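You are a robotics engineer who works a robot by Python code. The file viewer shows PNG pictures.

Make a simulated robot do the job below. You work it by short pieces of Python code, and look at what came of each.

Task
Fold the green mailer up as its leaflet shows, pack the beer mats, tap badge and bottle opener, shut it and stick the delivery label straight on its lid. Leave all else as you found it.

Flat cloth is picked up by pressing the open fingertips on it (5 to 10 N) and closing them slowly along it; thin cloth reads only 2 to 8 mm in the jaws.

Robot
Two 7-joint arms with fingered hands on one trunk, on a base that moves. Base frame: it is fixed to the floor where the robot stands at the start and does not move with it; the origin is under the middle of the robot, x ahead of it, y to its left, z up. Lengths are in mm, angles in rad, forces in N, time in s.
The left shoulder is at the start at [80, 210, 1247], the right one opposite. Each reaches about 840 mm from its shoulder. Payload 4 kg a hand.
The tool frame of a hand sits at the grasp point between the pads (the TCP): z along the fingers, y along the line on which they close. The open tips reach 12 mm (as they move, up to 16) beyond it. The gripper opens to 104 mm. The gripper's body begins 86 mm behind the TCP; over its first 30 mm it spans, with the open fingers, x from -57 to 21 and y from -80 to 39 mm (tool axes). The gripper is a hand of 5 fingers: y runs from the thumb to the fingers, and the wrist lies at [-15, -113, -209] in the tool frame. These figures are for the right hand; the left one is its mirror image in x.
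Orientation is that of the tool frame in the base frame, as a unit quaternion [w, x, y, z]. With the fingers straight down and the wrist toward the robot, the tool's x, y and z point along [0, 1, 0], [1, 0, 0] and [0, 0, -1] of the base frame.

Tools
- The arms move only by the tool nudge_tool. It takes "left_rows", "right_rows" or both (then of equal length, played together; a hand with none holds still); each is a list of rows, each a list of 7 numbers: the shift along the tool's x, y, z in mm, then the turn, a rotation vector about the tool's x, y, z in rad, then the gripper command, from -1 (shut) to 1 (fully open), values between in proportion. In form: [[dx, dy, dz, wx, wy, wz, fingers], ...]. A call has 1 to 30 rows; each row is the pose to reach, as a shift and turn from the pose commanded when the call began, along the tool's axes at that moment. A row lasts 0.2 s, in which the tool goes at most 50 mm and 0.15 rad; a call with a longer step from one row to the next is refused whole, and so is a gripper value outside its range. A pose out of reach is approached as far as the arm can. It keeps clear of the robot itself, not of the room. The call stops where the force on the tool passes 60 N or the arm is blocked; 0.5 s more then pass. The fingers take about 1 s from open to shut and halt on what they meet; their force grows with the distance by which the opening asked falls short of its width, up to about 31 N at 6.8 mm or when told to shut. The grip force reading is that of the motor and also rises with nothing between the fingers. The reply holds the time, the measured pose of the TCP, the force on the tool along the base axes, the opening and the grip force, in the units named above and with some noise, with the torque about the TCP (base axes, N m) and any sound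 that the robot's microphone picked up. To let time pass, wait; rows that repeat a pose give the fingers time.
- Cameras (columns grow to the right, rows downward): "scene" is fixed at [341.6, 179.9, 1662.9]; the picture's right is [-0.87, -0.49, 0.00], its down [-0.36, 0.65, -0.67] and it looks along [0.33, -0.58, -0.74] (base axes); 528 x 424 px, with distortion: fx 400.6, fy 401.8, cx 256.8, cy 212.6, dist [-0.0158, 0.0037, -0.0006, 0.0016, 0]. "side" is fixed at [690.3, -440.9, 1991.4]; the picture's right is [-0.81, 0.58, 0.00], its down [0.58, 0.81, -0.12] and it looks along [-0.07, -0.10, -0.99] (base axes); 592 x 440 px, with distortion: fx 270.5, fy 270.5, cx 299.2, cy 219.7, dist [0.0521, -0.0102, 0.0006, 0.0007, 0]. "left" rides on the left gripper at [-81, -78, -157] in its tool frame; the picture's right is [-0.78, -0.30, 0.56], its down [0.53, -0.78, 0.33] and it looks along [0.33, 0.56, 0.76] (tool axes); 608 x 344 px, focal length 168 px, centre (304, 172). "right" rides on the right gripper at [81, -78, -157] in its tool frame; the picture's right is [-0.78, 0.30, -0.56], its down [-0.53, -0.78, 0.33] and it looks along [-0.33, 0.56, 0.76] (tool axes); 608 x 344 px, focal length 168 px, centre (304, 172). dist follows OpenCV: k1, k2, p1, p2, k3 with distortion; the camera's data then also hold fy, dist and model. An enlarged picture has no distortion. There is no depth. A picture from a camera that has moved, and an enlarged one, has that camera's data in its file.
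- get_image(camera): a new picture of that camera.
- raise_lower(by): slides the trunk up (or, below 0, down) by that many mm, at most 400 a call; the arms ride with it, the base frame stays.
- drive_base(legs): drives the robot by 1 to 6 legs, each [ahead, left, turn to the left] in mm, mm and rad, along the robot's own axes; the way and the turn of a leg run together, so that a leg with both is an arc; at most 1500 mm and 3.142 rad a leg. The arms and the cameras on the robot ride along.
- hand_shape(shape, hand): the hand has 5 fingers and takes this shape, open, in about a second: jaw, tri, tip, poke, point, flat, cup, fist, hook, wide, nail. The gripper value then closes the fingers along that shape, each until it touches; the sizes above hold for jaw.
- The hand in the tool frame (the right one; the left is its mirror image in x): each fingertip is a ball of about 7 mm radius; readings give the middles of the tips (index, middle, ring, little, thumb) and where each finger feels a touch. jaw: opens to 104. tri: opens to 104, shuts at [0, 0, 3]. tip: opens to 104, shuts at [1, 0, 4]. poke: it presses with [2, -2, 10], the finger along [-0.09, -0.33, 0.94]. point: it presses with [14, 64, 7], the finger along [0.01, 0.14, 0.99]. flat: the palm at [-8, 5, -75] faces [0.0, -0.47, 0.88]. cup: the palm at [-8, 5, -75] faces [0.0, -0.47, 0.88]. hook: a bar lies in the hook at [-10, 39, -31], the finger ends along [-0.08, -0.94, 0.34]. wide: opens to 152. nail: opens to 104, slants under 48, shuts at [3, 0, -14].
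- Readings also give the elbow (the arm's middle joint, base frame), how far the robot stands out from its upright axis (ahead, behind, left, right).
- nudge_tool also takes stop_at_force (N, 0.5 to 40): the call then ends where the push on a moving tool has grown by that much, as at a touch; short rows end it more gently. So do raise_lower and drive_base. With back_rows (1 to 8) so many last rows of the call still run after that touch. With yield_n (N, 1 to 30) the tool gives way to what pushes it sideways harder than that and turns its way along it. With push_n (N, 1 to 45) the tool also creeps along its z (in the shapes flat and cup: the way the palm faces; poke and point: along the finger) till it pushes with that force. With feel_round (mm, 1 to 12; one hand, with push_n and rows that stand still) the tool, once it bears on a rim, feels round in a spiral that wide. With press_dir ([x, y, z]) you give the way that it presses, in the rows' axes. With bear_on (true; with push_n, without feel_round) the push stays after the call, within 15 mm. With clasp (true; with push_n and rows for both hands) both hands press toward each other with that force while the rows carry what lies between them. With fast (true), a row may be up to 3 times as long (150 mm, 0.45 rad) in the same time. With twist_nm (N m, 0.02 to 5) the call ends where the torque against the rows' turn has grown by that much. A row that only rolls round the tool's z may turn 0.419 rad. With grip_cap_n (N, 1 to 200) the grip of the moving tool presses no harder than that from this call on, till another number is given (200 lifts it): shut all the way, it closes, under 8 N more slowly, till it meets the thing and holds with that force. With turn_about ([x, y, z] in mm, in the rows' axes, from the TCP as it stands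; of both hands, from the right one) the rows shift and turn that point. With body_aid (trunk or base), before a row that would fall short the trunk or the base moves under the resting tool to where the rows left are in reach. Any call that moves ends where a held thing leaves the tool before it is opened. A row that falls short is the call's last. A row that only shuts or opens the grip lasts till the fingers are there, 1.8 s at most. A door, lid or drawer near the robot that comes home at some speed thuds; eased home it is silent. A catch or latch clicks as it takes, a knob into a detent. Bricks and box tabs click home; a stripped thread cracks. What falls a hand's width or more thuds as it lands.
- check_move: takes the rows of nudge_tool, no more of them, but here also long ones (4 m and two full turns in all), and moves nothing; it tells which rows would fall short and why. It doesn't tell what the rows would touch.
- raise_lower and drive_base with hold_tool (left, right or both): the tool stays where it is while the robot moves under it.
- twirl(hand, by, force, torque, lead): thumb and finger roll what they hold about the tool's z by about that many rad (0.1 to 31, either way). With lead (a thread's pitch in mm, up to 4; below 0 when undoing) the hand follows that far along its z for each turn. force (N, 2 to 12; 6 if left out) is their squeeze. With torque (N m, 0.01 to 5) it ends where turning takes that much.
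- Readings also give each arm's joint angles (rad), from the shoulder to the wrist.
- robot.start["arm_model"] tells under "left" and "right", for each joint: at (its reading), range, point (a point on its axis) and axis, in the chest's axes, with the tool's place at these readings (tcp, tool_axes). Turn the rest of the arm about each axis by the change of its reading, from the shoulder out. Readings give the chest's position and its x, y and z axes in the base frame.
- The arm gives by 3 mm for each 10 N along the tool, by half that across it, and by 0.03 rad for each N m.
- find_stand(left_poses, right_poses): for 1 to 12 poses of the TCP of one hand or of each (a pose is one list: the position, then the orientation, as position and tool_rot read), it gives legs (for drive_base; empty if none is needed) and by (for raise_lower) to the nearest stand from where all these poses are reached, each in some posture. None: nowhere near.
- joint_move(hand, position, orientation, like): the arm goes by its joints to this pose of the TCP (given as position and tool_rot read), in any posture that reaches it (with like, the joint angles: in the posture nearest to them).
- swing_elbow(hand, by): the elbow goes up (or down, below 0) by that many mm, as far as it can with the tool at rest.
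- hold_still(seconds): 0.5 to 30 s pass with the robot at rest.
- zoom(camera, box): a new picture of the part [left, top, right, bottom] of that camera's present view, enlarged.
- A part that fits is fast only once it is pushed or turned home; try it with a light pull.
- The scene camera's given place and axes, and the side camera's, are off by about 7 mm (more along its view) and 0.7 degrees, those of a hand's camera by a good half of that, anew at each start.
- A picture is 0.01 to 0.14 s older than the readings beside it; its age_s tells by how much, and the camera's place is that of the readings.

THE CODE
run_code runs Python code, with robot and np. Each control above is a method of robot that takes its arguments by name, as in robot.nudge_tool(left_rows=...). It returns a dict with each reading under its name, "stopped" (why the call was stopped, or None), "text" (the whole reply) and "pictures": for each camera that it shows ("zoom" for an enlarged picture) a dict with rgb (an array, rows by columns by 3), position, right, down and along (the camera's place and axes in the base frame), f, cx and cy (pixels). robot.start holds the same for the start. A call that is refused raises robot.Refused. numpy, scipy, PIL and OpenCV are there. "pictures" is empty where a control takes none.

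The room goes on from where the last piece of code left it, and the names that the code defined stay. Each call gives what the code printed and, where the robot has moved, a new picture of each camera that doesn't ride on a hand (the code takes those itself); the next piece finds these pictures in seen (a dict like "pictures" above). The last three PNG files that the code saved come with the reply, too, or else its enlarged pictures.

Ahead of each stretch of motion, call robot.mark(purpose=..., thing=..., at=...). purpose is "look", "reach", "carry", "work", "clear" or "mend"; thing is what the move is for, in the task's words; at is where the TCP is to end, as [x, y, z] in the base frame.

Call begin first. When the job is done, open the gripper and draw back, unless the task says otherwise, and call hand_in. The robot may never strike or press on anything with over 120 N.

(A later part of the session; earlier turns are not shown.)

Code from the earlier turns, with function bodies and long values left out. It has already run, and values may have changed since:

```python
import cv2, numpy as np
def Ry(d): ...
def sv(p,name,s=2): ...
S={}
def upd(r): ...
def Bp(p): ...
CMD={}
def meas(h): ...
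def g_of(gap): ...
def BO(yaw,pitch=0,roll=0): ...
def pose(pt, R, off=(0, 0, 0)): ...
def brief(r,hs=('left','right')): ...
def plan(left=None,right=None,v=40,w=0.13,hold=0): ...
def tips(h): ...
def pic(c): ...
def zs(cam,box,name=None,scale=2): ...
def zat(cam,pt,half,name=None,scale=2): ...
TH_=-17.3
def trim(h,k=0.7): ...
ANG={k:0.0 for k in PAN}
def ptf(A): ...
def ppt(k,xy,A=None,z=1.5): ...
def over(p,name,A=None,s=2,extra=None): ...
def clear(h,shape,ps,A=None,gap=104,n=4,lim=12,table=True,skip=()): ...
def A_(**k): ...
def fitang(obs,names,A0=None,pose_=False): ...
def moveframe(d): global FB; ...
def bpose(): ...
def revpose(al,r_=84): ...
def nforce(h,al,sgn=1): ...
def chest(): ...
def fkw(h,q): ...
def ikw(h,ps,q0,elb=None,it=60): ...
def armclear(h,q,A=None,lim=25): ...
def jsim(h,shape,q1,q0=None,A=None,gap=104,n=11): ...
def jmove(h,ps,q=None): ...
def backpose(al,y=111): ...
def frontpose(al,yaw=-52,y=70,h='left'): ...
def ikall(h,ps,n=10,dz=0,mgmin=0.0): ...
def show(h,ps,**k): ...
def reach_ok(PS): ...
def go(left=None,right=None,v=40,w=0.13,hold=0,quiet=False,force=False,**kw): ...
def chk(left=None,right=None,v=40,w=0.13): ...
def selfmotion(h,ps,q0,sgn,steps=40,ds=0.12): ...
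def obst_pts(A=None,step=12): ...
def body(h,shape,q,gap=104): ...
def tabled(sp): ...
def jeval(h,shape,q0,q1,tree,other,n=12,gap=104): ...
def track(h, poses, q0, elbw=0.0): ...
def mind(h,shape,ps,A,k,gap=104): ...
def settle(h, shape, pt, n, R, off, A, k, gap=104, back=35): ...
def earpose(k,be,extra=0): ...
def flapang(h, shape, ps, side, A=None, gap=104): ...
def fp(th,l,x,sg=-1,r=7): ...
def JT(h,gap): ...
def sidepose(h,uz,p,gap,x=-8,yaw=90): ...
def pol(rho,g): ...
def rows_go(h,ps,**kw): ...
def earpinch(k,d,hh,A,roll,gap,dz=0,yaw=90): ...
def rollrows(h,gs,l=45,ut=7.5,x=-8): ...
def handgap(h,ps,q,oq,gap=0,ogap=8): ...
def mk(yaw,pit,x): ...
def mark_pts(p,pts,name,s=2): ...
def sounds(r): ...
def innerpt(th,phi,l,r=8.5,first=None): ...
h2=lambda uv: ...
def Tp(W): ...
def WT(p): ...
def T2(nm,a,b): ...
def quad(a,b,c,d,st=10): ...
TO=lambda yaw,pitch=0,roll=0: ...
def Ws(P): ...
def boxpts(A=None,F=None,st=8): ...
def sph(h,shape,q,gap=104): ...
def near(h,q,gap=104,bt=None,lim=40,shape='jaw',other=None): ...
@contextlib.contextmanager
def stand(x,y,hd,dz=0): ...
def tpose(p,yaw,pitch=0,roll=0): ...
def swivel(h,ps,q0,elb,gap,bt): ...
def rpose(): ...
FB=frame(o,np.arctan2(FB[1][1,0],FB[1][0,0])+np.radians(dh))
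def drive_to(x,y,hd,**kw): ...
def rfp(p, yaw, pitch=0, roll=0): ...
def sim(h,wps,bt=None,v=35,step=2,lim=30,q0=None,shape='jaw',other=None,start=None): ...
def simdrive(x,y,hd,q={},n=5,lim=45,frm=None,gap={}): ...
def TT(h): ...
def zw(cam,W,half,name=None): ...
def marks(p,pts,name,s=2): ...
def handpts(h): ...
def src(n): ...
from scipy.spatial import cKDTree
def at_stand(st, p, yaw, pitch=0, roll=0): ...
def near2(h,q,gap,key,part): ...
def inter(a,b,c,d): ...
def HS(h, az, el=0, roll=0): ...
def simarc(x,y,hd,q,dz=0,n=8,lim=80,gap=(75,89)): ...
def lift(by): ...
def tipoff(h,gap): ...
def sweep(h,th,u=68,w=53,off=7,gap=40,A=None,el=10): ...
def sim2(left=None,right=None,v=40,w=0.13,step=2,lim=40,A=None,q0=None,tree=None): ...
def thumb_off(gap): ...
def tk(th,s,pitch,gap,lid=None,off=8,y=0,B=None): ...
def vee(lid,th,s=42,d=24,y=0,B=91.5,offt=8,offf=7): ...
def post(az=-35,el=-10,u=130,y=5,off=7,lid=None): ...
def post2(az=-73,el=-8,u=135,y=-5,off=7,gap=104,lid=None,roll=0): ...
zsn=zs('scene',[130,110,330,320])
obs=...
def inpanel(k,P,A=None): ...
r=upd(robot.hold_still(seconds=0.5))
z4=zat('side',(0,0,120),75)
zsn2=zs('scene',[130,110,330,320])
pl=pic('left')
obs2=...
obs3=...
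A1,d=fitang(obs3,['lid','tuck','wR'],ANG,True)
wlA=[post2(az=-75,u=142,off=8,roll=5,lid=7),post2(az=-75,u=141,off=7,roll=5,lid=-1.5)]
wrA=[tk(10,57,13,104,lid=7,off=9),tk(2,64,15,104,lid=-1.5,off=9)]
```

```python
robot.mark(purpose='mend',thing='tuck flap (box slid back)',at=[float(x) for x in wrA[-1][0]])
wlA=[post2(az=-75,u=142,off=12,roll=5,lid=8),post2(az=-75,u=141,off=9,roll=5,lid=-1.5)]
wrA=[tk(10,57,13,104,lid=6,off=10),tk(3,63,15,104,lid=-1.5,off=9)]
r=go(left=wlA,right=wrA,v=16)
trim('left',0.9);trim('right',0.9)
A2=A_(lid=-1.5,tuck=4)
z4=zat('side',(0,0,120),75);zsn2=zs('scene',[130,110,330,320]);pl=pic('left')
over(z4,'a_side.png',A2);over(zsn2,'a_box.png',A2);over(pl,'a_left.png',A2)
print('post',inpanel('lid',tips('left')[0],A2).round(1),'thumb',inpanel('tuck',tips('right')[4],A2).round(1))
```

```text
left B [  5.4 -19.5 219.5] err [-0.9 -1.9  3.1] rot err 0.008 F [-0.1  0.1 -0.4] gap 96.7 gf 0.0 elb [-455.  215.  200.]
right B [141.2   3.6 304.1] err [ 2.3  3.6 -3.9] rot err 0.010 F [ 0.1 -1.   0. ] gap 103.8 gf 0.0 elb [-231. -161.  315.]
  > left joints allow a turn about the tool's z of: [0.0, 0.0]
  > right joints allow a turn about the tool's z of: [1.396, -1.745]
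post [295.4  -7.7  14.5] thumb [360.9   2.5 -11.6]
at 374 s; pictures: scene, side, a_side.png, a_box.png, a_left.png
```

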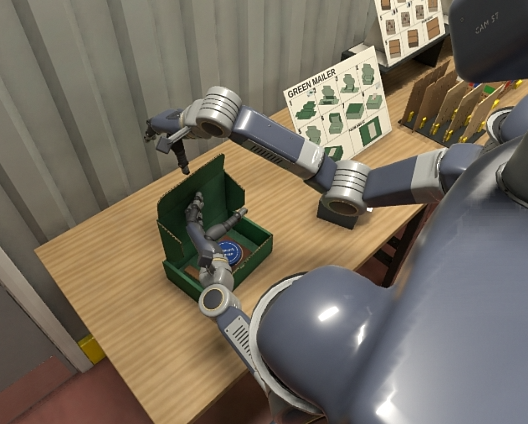

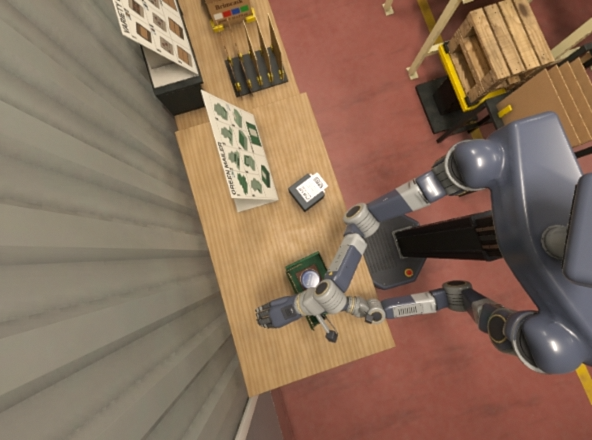

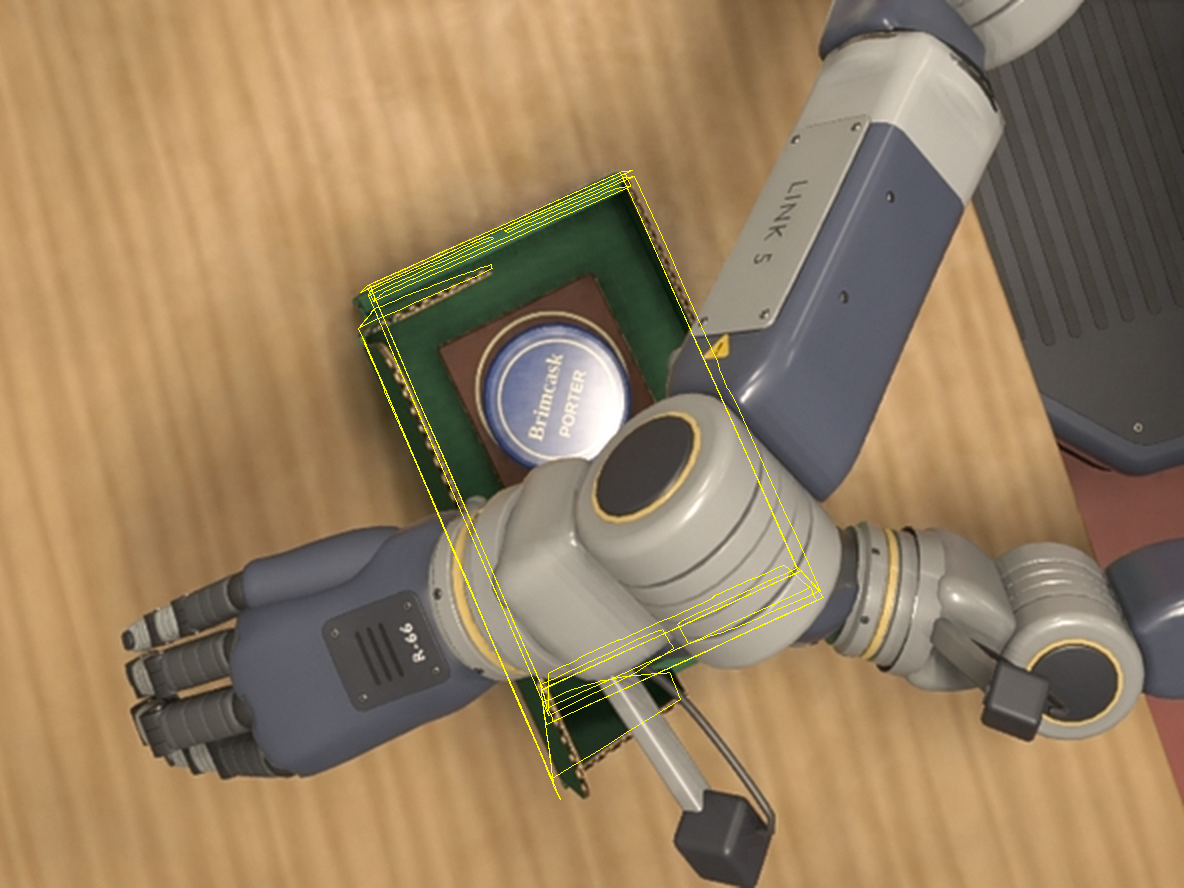

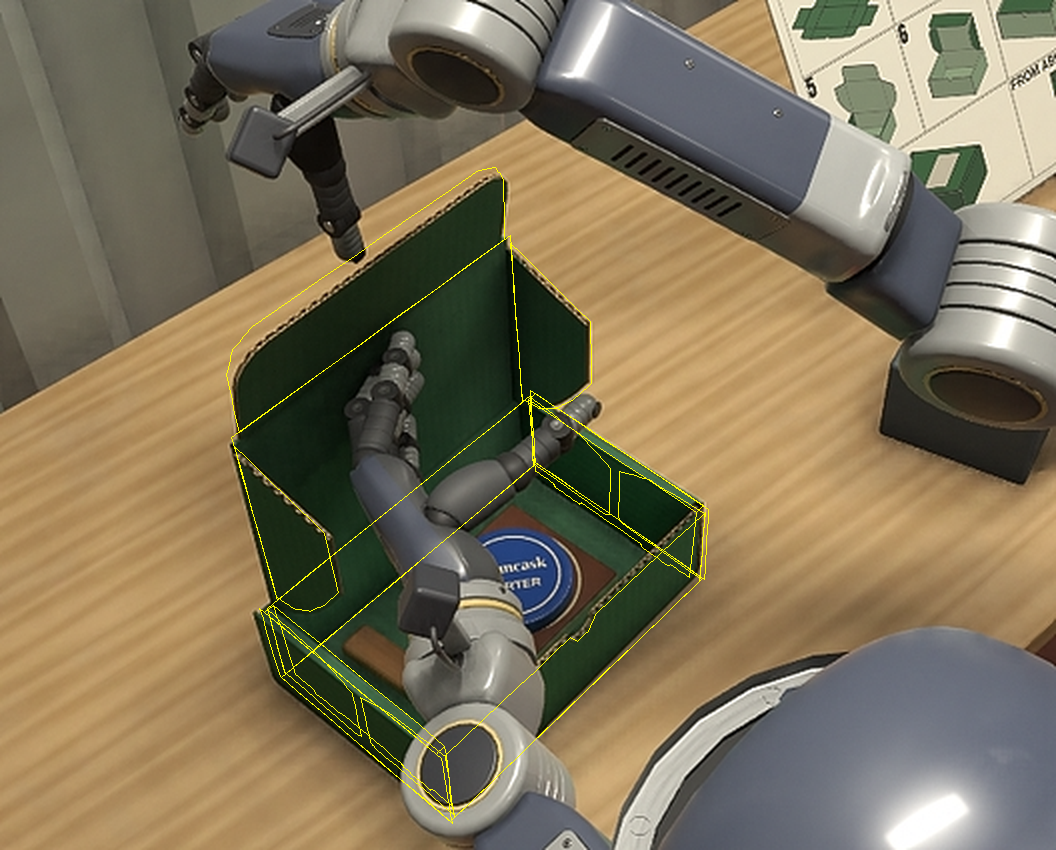

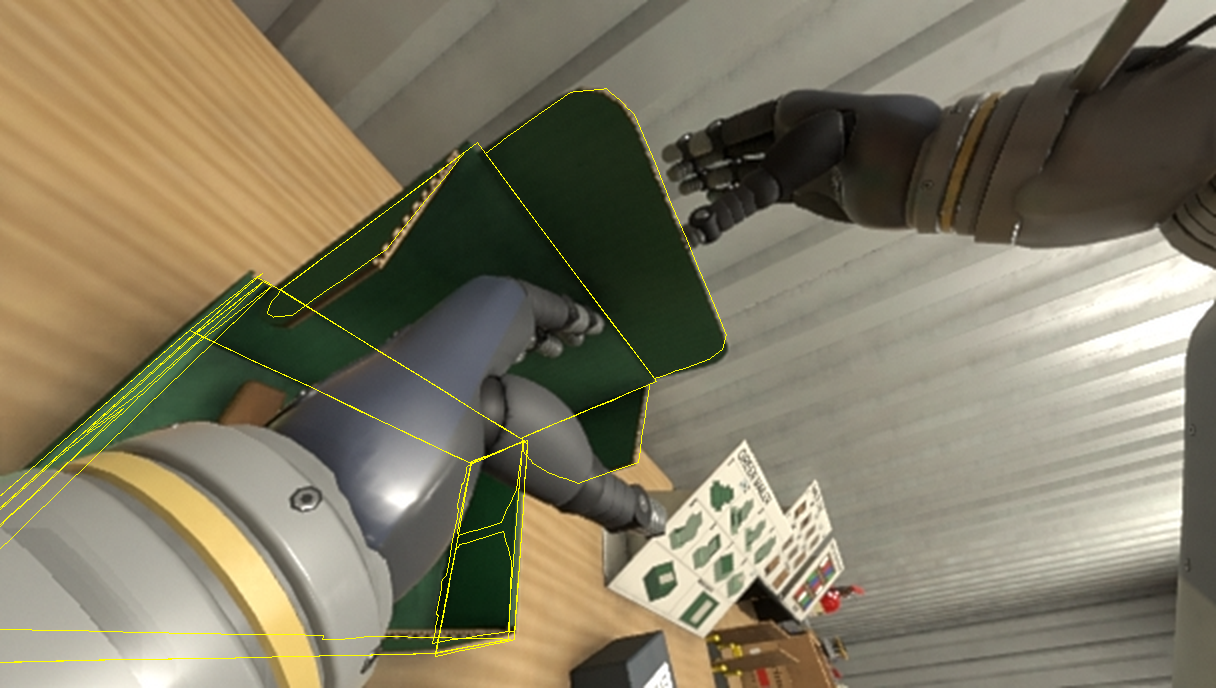

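```python
robot.mark(purpose='work',thing='tuck flap',at=[float(x) for x in tk(88,44,2,80,lid=-3)[0]])
wrB=[tk(13,63,15,104,lid=-3),tk(25,56,14,104,lid=-3),tk(40,51,12,104,lid=-3),tk(55,47,10,104,lid=-3)]
wlB=[post2(az=-75,u=140,off=7,roll=5,lid=-3),post2(az=-75,u=138,off=7,roll=5,lid=-5),post2(az=-75,u=137,off=7,roll=5,lid=-5.3)]
r=go(left=wlB,right=wrB,v=10,stop_at_force=12)
A2=A_(lid=-3,tuck=50)
z4=zat('side',(0,0,120),75);zsn2=zs('scene',[130,110,330,320]);pl=pic('left')
over(z4,'a_side.png',A2);over(zsn2,'a_box.png',A2);over(pl,'a_left.png',A2)
print('post',inpanel('lid',tips('left')[0],A2).round(1),'thumb',inpanel('tuck',tips('right')[4],A2).round(1))
```

```text
left B [ 17.3 -17.4 210.9] err [-0.1  0.2 -1.8] rot err 0.006 F [-4.3  0.7 -2.9] gap 96.8 gf 0.1 elb [-438.  239.  196.]
right B [104.4  -2.2 276.3] err [-0.4 -2.2  1.3] rot err 0.008 F [ 3.3 -1.2  3. ] gap 98.5 gf 0.1 elb [-244. -163.  290.]
  > left_touch: [[-9.4, 64.3, 6.9], -, -, -, -]
  > right_touch: [-, -, -, -, [3.0, -67.4, 7.7]]
  > left joints allow a turn about the tool's z of: [0.0, 0.0]
  > right joints allow a turn about the tool's z of: [1.571, -1.92]
post [286.4  -4.9   6.6] thumb [352.3  -2.2  -5. ]
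at 377 s; pictures: scene, side, a_side.png, a_box.png, a_left.png
```

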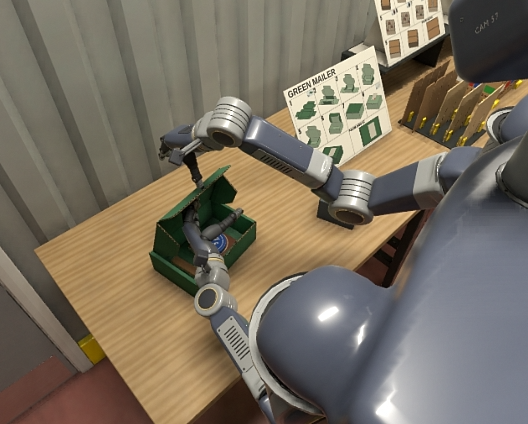

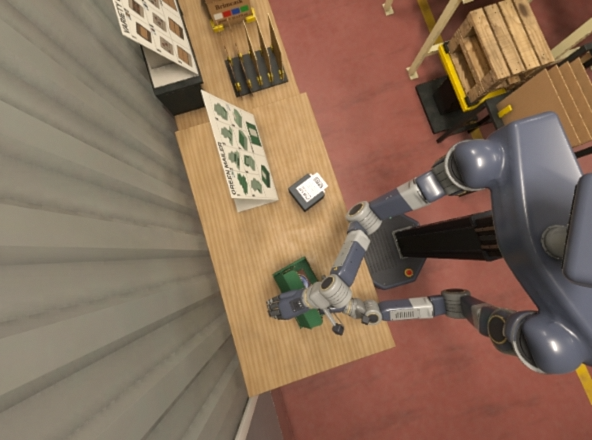

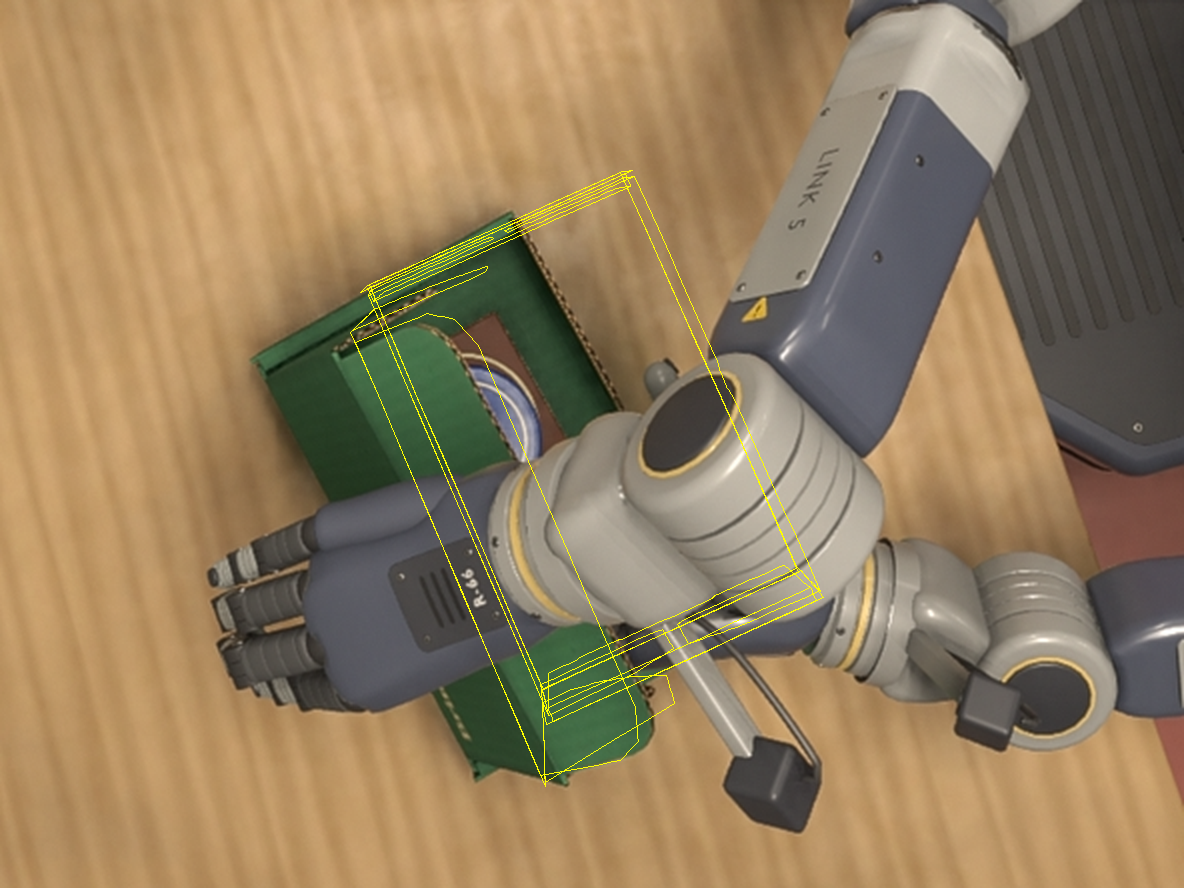

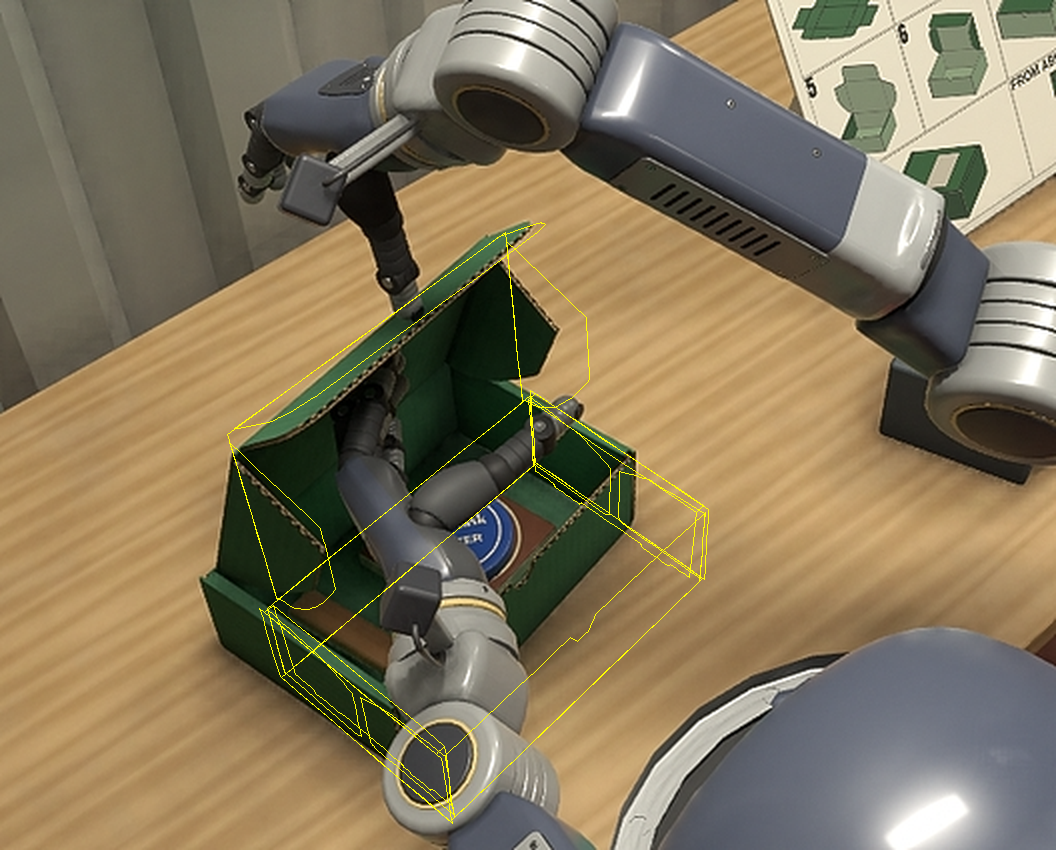

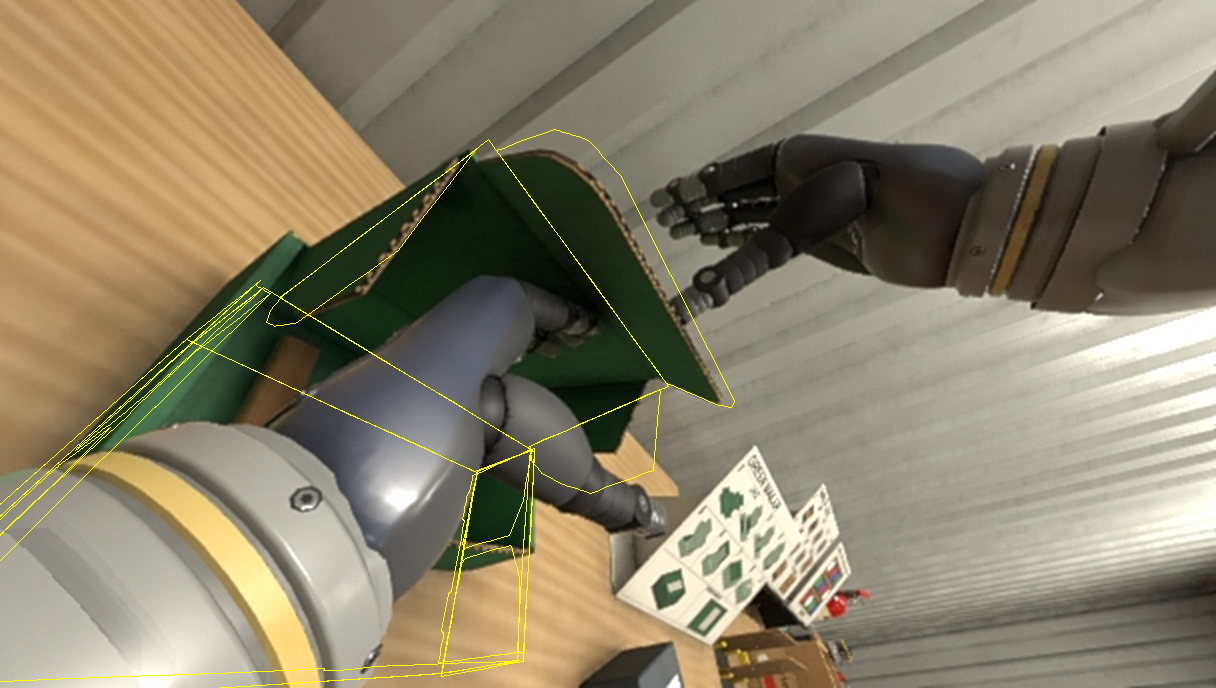

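```python
z4=zat('side',(50,0,120),75);zsn2=zs('scene',[120,110,320,320]);pl=pic('left')
sv(z4,'a_side.png',2);sv(zsn2,'a_box.png',2);sv(pl,'a_left.png',2)
```

```text
at 379 s; pictures: a_side.png, a_box.png, a_left.png
```

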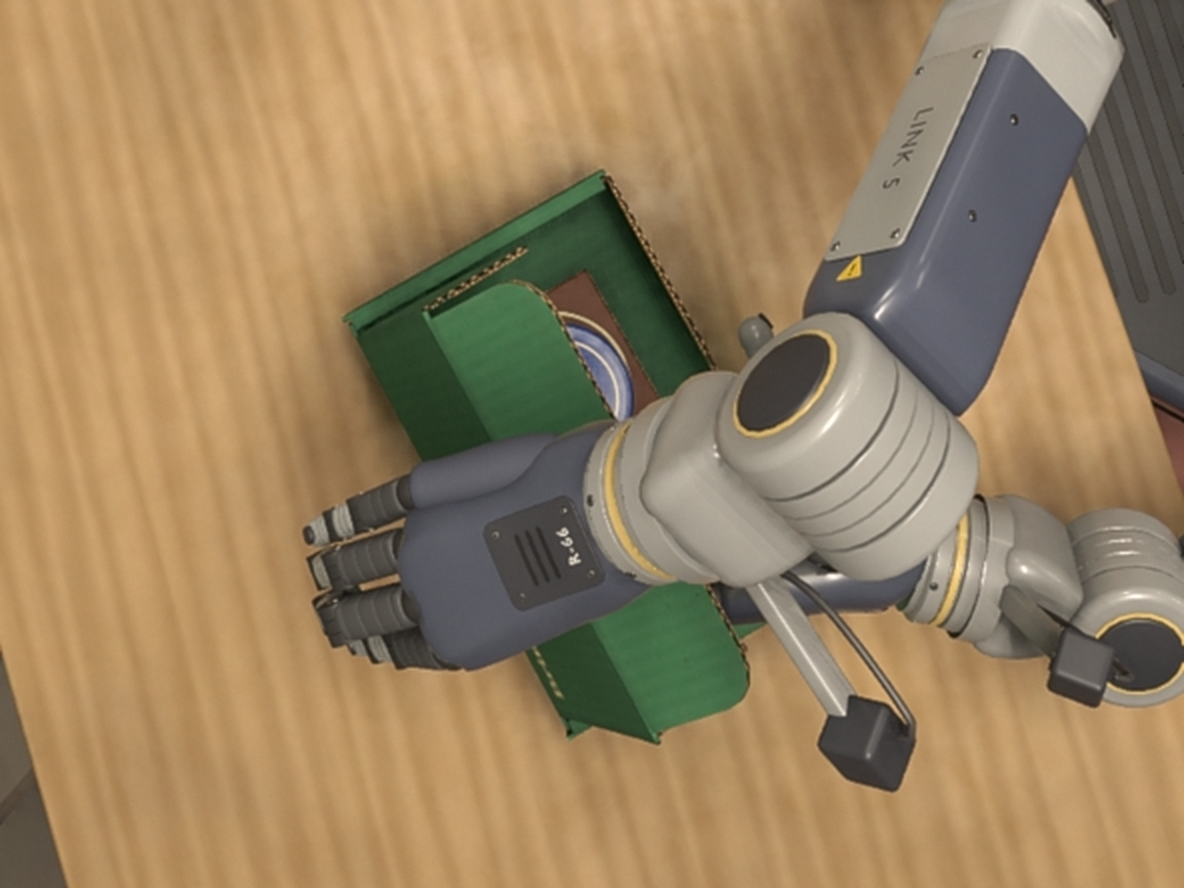

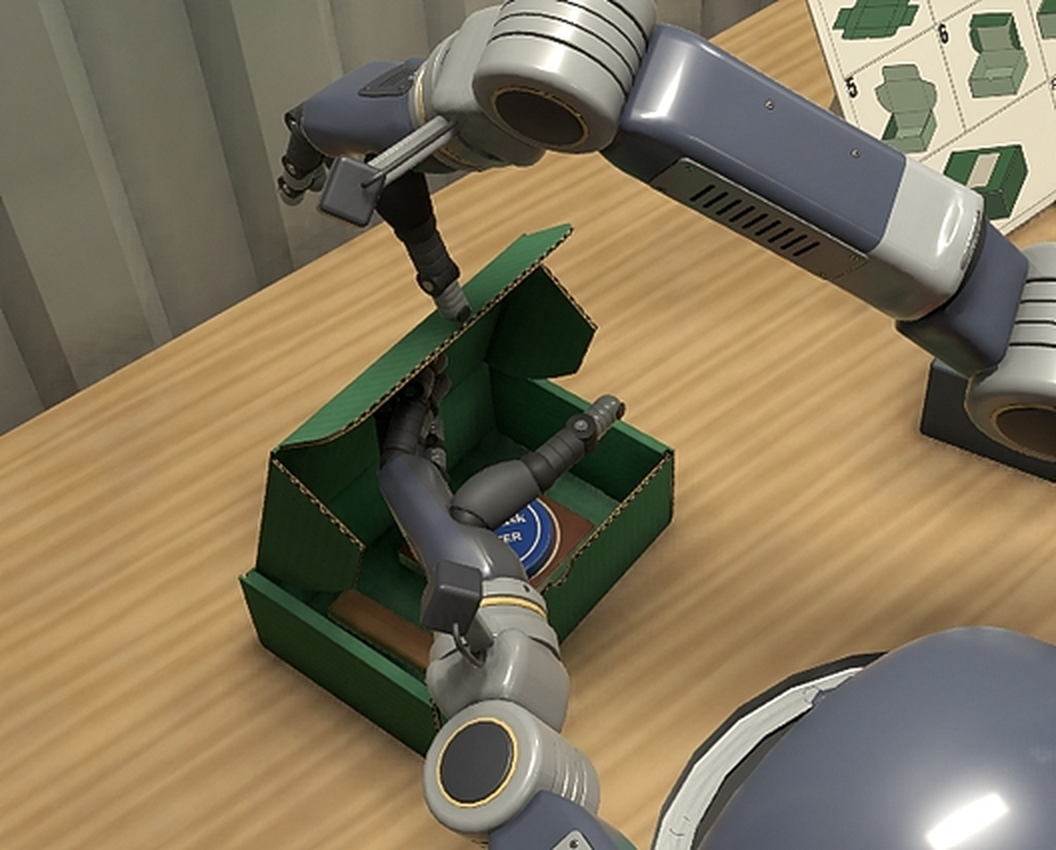

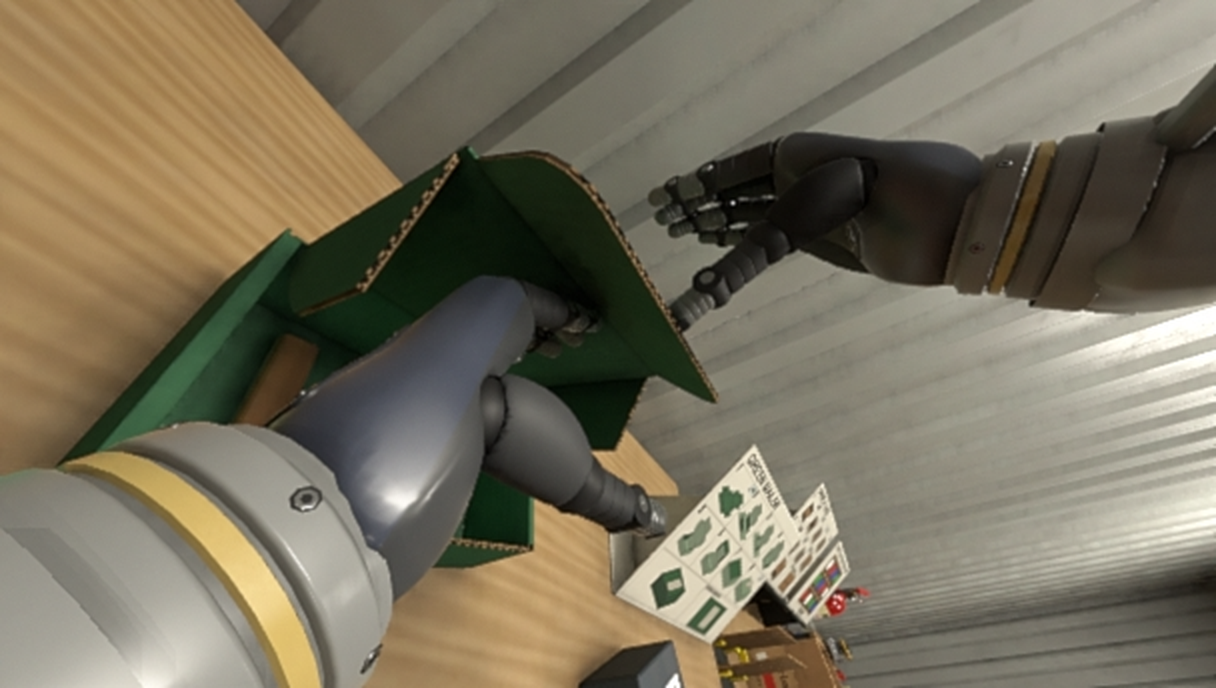

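```python
obs3=[(z4,'oR',(77.8,-194),(344,320)),(z4,'oR',(-77.8,-194),(604,171)),(z4,'oL',(77.8,194),(568,738)),(z4,'lid',(302,-107.5),(424,311)),(z4,'lid',(302,107.5),(659,742)),(z4,'wR',(272,-173),(526,248)),(z4,'tuck',(370.5,82),(748,672)),(z4,'tuck',(370.5,-82),(545,295)),
(zsn2,'oL',(77.8,194),(240,579)),(zsn2,'oR',(-77.8,-194),(674,450)),(zsn2,'wR',(272,-173),(596,328)),(zsn2,'wR',(218,-173),(578,372)),(zsn2,'wL',(272,173),(363,548)),(zsn2,'lid',(302,107.5),(273,451)),(zsn2,'lid',(302,-107.5),(527,235)),(zsn2,'tuck',(364,-96),(571,226)),
(pl,'lid',(302,107.5),(466,147)),(pl,'oL',(77.8,194),(289,229)),(pl,'tuck',(366,-92),(717,401))]
A1,d=fitang(obs3,['lid','tuck','wR','wL'],A_(lid=18,tuck=35),True)
moveframe(d);ANG.update(lid=A1['lid'],tuck=A1['tuck']);bt=cKDTree(boxpts())
print(Tp(FB[0]).round(1),np.degrees(np.arctan2(FB[1][1,0],FB[1][0,0]))-TH_)
print('post',inpanel('lid',tips('left')[0]).round(1),'thumb',inpanel('tuck',tips('right')[4]).round(1))
over(z4,'a_side.png');over(zsn2,'a_box.png')
print(np.round(S['left_joint angles'],2),np.round(S['right_joint angles'],2))
```

```text
{'lid': np.float64(17.4), 'tuck': np.float64(30.3), 'wR': np.float64(89.7), 'wL': np.float64(94.3)} [56.1  1.8  5.4] res mm [-0.3 -0.3  0.4  0.2 -0.5 -1.8 -0.7 -0.5 -1.2 -0.8 -0.6 -0.5 -4.6 -8.2  1.7  6.8  1.3 -0.7 -0.1  0.7  0.2  0.4 -0.3  0.7  0.5  0.4  0.   1.7 -1.1
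  0.8  0.1  0.3 -0.5 -0.6 -0.9  0.5 -1.2 -3.1]
[ 302.6 -339.  -780.3] 11.221133328592535
post [298.2  -8.3  13.2] thumb [360.4  -3.1  -9.2]
[ 1.1  -0.05 -1.26  1.46  1.97 -0.41 -0.3 ] [-0.21  0.89 -0.47  1.32 -0.01 -1.41  0.51]
at 379 s; pictures: a_side.png, a_box.png
```

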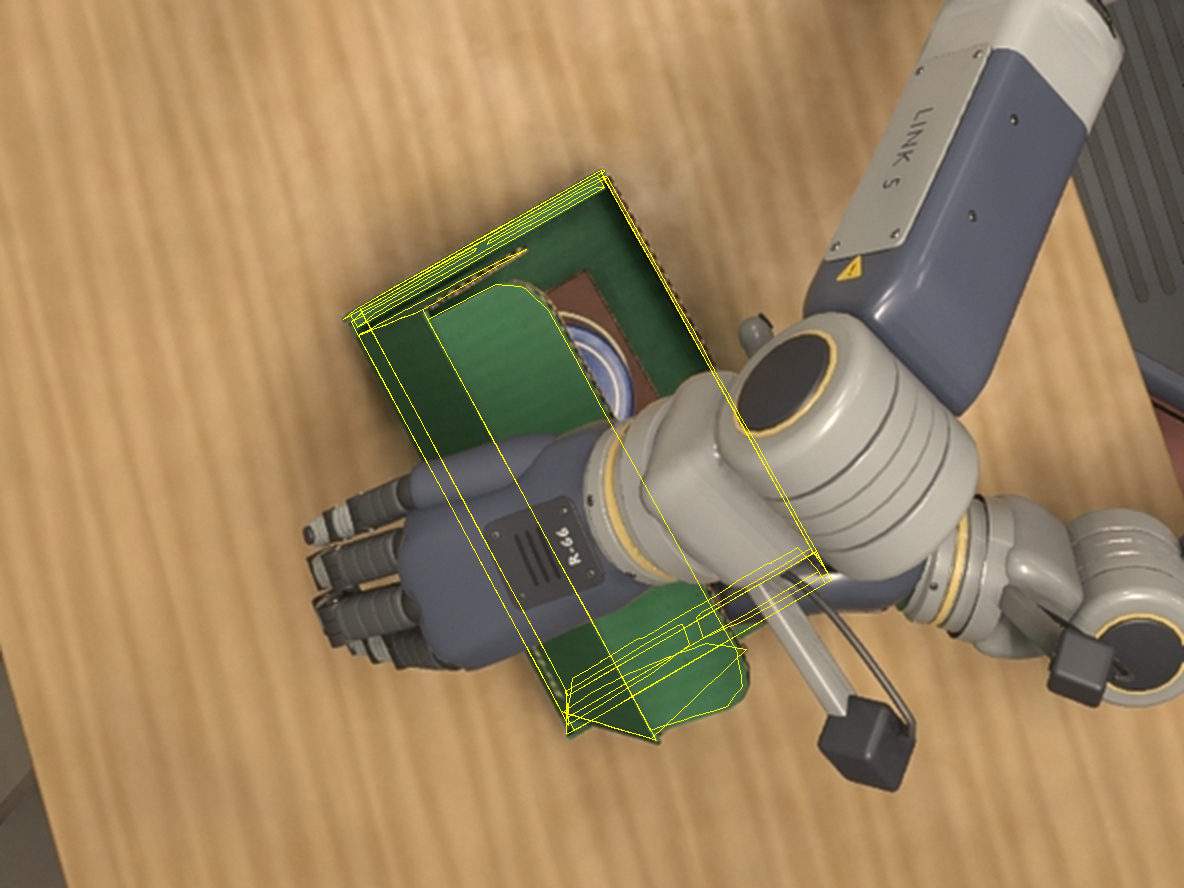

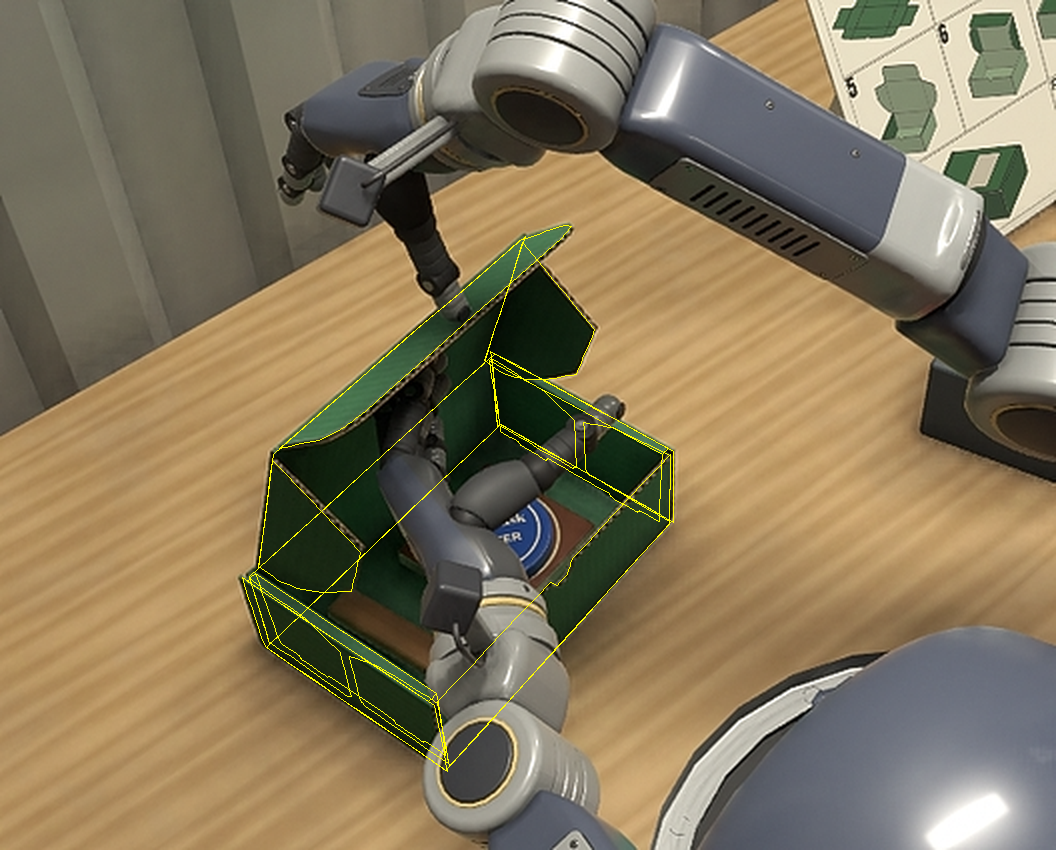

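```python
def post3(u,lid,az=-75,el=-8,y=-6,off=9,tilt=None,gap=104):
    A=A_(lid=lid);t=(ANG['B']+lid-90) if tilt is None else tilt
    R=FB[1]@Ry(-t)@FB[1].T@HS('left',az,el,5)
    return pose(ppt('lid',(152+u,y),A,z=3+off),R,(-6,gap/2+7,3))+(g_of(gap),)
print(clear('left','jaw',meas('left'),gap=100,lim=40),Bp(CMD['left'][0]).round(1),Bp(meas('left')[0]).round(1))
for tl in(0,10,20):
    p=post3(141,20,tilt=tl,off=7);print(tl,Bp(p[0]).round(0),clear('left','jaw',p,A_(lid=20,tuck=85),gap=104,lim=40,n=5))
def tk(th,s,pitch,gap,lid=None,off=8,y=0,B=None):
    A=A_(tuck=th,lid=ANG['lid'] if lid is None else lid,B=B or ANG['B'])
    return pose(ppt('tuck',(302+s,y),A,z=-off),BO(0,pitch),thumb_off(gap))+(g_of(gap),)
wlC=[post3(145,18,tilt=6,off=7.5),post3(143,20,tilt=16,off=7)]
wrC=[tk(45,57,11,104,lid=18,y=-8),tk(58,55,11,100,lid=19,y=-12),tk(70,53,11,96,lid=20,y=-12)]
Q=sim2(wlC,wrC,v=10,step=2,A=A_(lid=20,tuck=70))
print(reach_ok(plan(wlC,wrC,10,.13))[1][:80])
```

```text
lid:3(idx1) tuck:3(idx2) wL:22(palm) [-40.3 -15.7 212.7] [-40.4 -15.4 210.9]
0 [-43. -19. 204.] tuck:-15(palm) lid:0(idx2) wL:26(palm)
10 [-42. -19. 193.] tuck:-6(palm) lid:0(idx2) wL:23(palm)
20 [-39. -19. 184.] lid:0(idx2) tuck:1(idx2) wL:21(palm) F:22(flange) eFL:27(flange)
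0 L[-40. -17. 208.] e0 m0.49 box:-3(idx1) | R[ 41.  -7. 269.] e0 m0.64 box:33(th2) | 
2 L[-40. -19. 199.] e0 m0.36 box:-1(idx2) | R[ 29. -11. 255.] e0 m0.67 box:19(th2) | 
4 L[-41. -19. 189.] e0 m0.16 box:2(idx2) other:36(idx2) | R[ 21. -12. 237.] e0 m0.69 box:3(th2) other:36(th2) | 
every row is in reach
left fingertips at the last pose, as now bent (base frame)
at 379 s; pictures: scene, side
```

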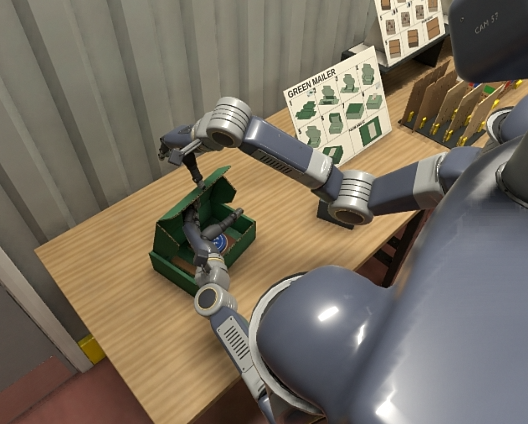

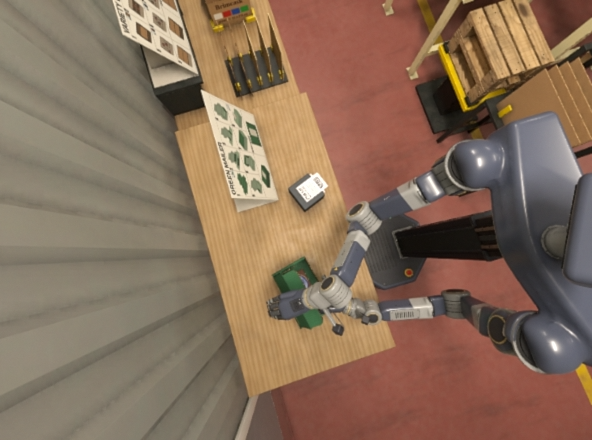

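```python
r=go(left=wlC,right=wrC,v=9,stop_at_force=12)
A2=A_(lid=20,tuck=66)
z4=zat('side',(0,0,120),75);zsn2=zs('scene',[120,110,320,320]);pl=pic('left')
over(z4,'a_side.png',A2);over(zsn2,'a_box.png',A2);over(pl,'a_left.png',A2)
print('post',inpanel('lid',tips('left')[0],A2).round(1),'thumb',inpanel('tuck',tips('right')[4],A2).round(1))
```

```text
left B [-40.2 -19.  187.8] err [ 0.8 -0.4 -1.6] rot err 0.010 F [-1.1 -1.8 -3.9] gap 97.8 gf 0.1 elb [-467.  222.  203.]
right B [ 20.3 -13.1 241.7] err [-0.4 -1.1  4.3] rot err 0.009 F [1.2 1.4 3.8] gap 97.7 gf 0.1 elb [-355. -149.  258.]
  > left_touch: [[-9.5, 67.5, 4.6], -, -, -, -]
  > right_touch: [-, -, -, -, [-0.4, -59.1, 7.1]]
  > left joints allow a turn about the tool's z of: [0.175, -0.349]
  > right joints allow a turn about the tool's z of: [2.094, -2.269]
post [291.6  -5.5   8. ] thumb [357.7 -13.2  -8.1]
at 382 s; pictures: scene, side, a_side.png, a_box.png, a_left.png
```

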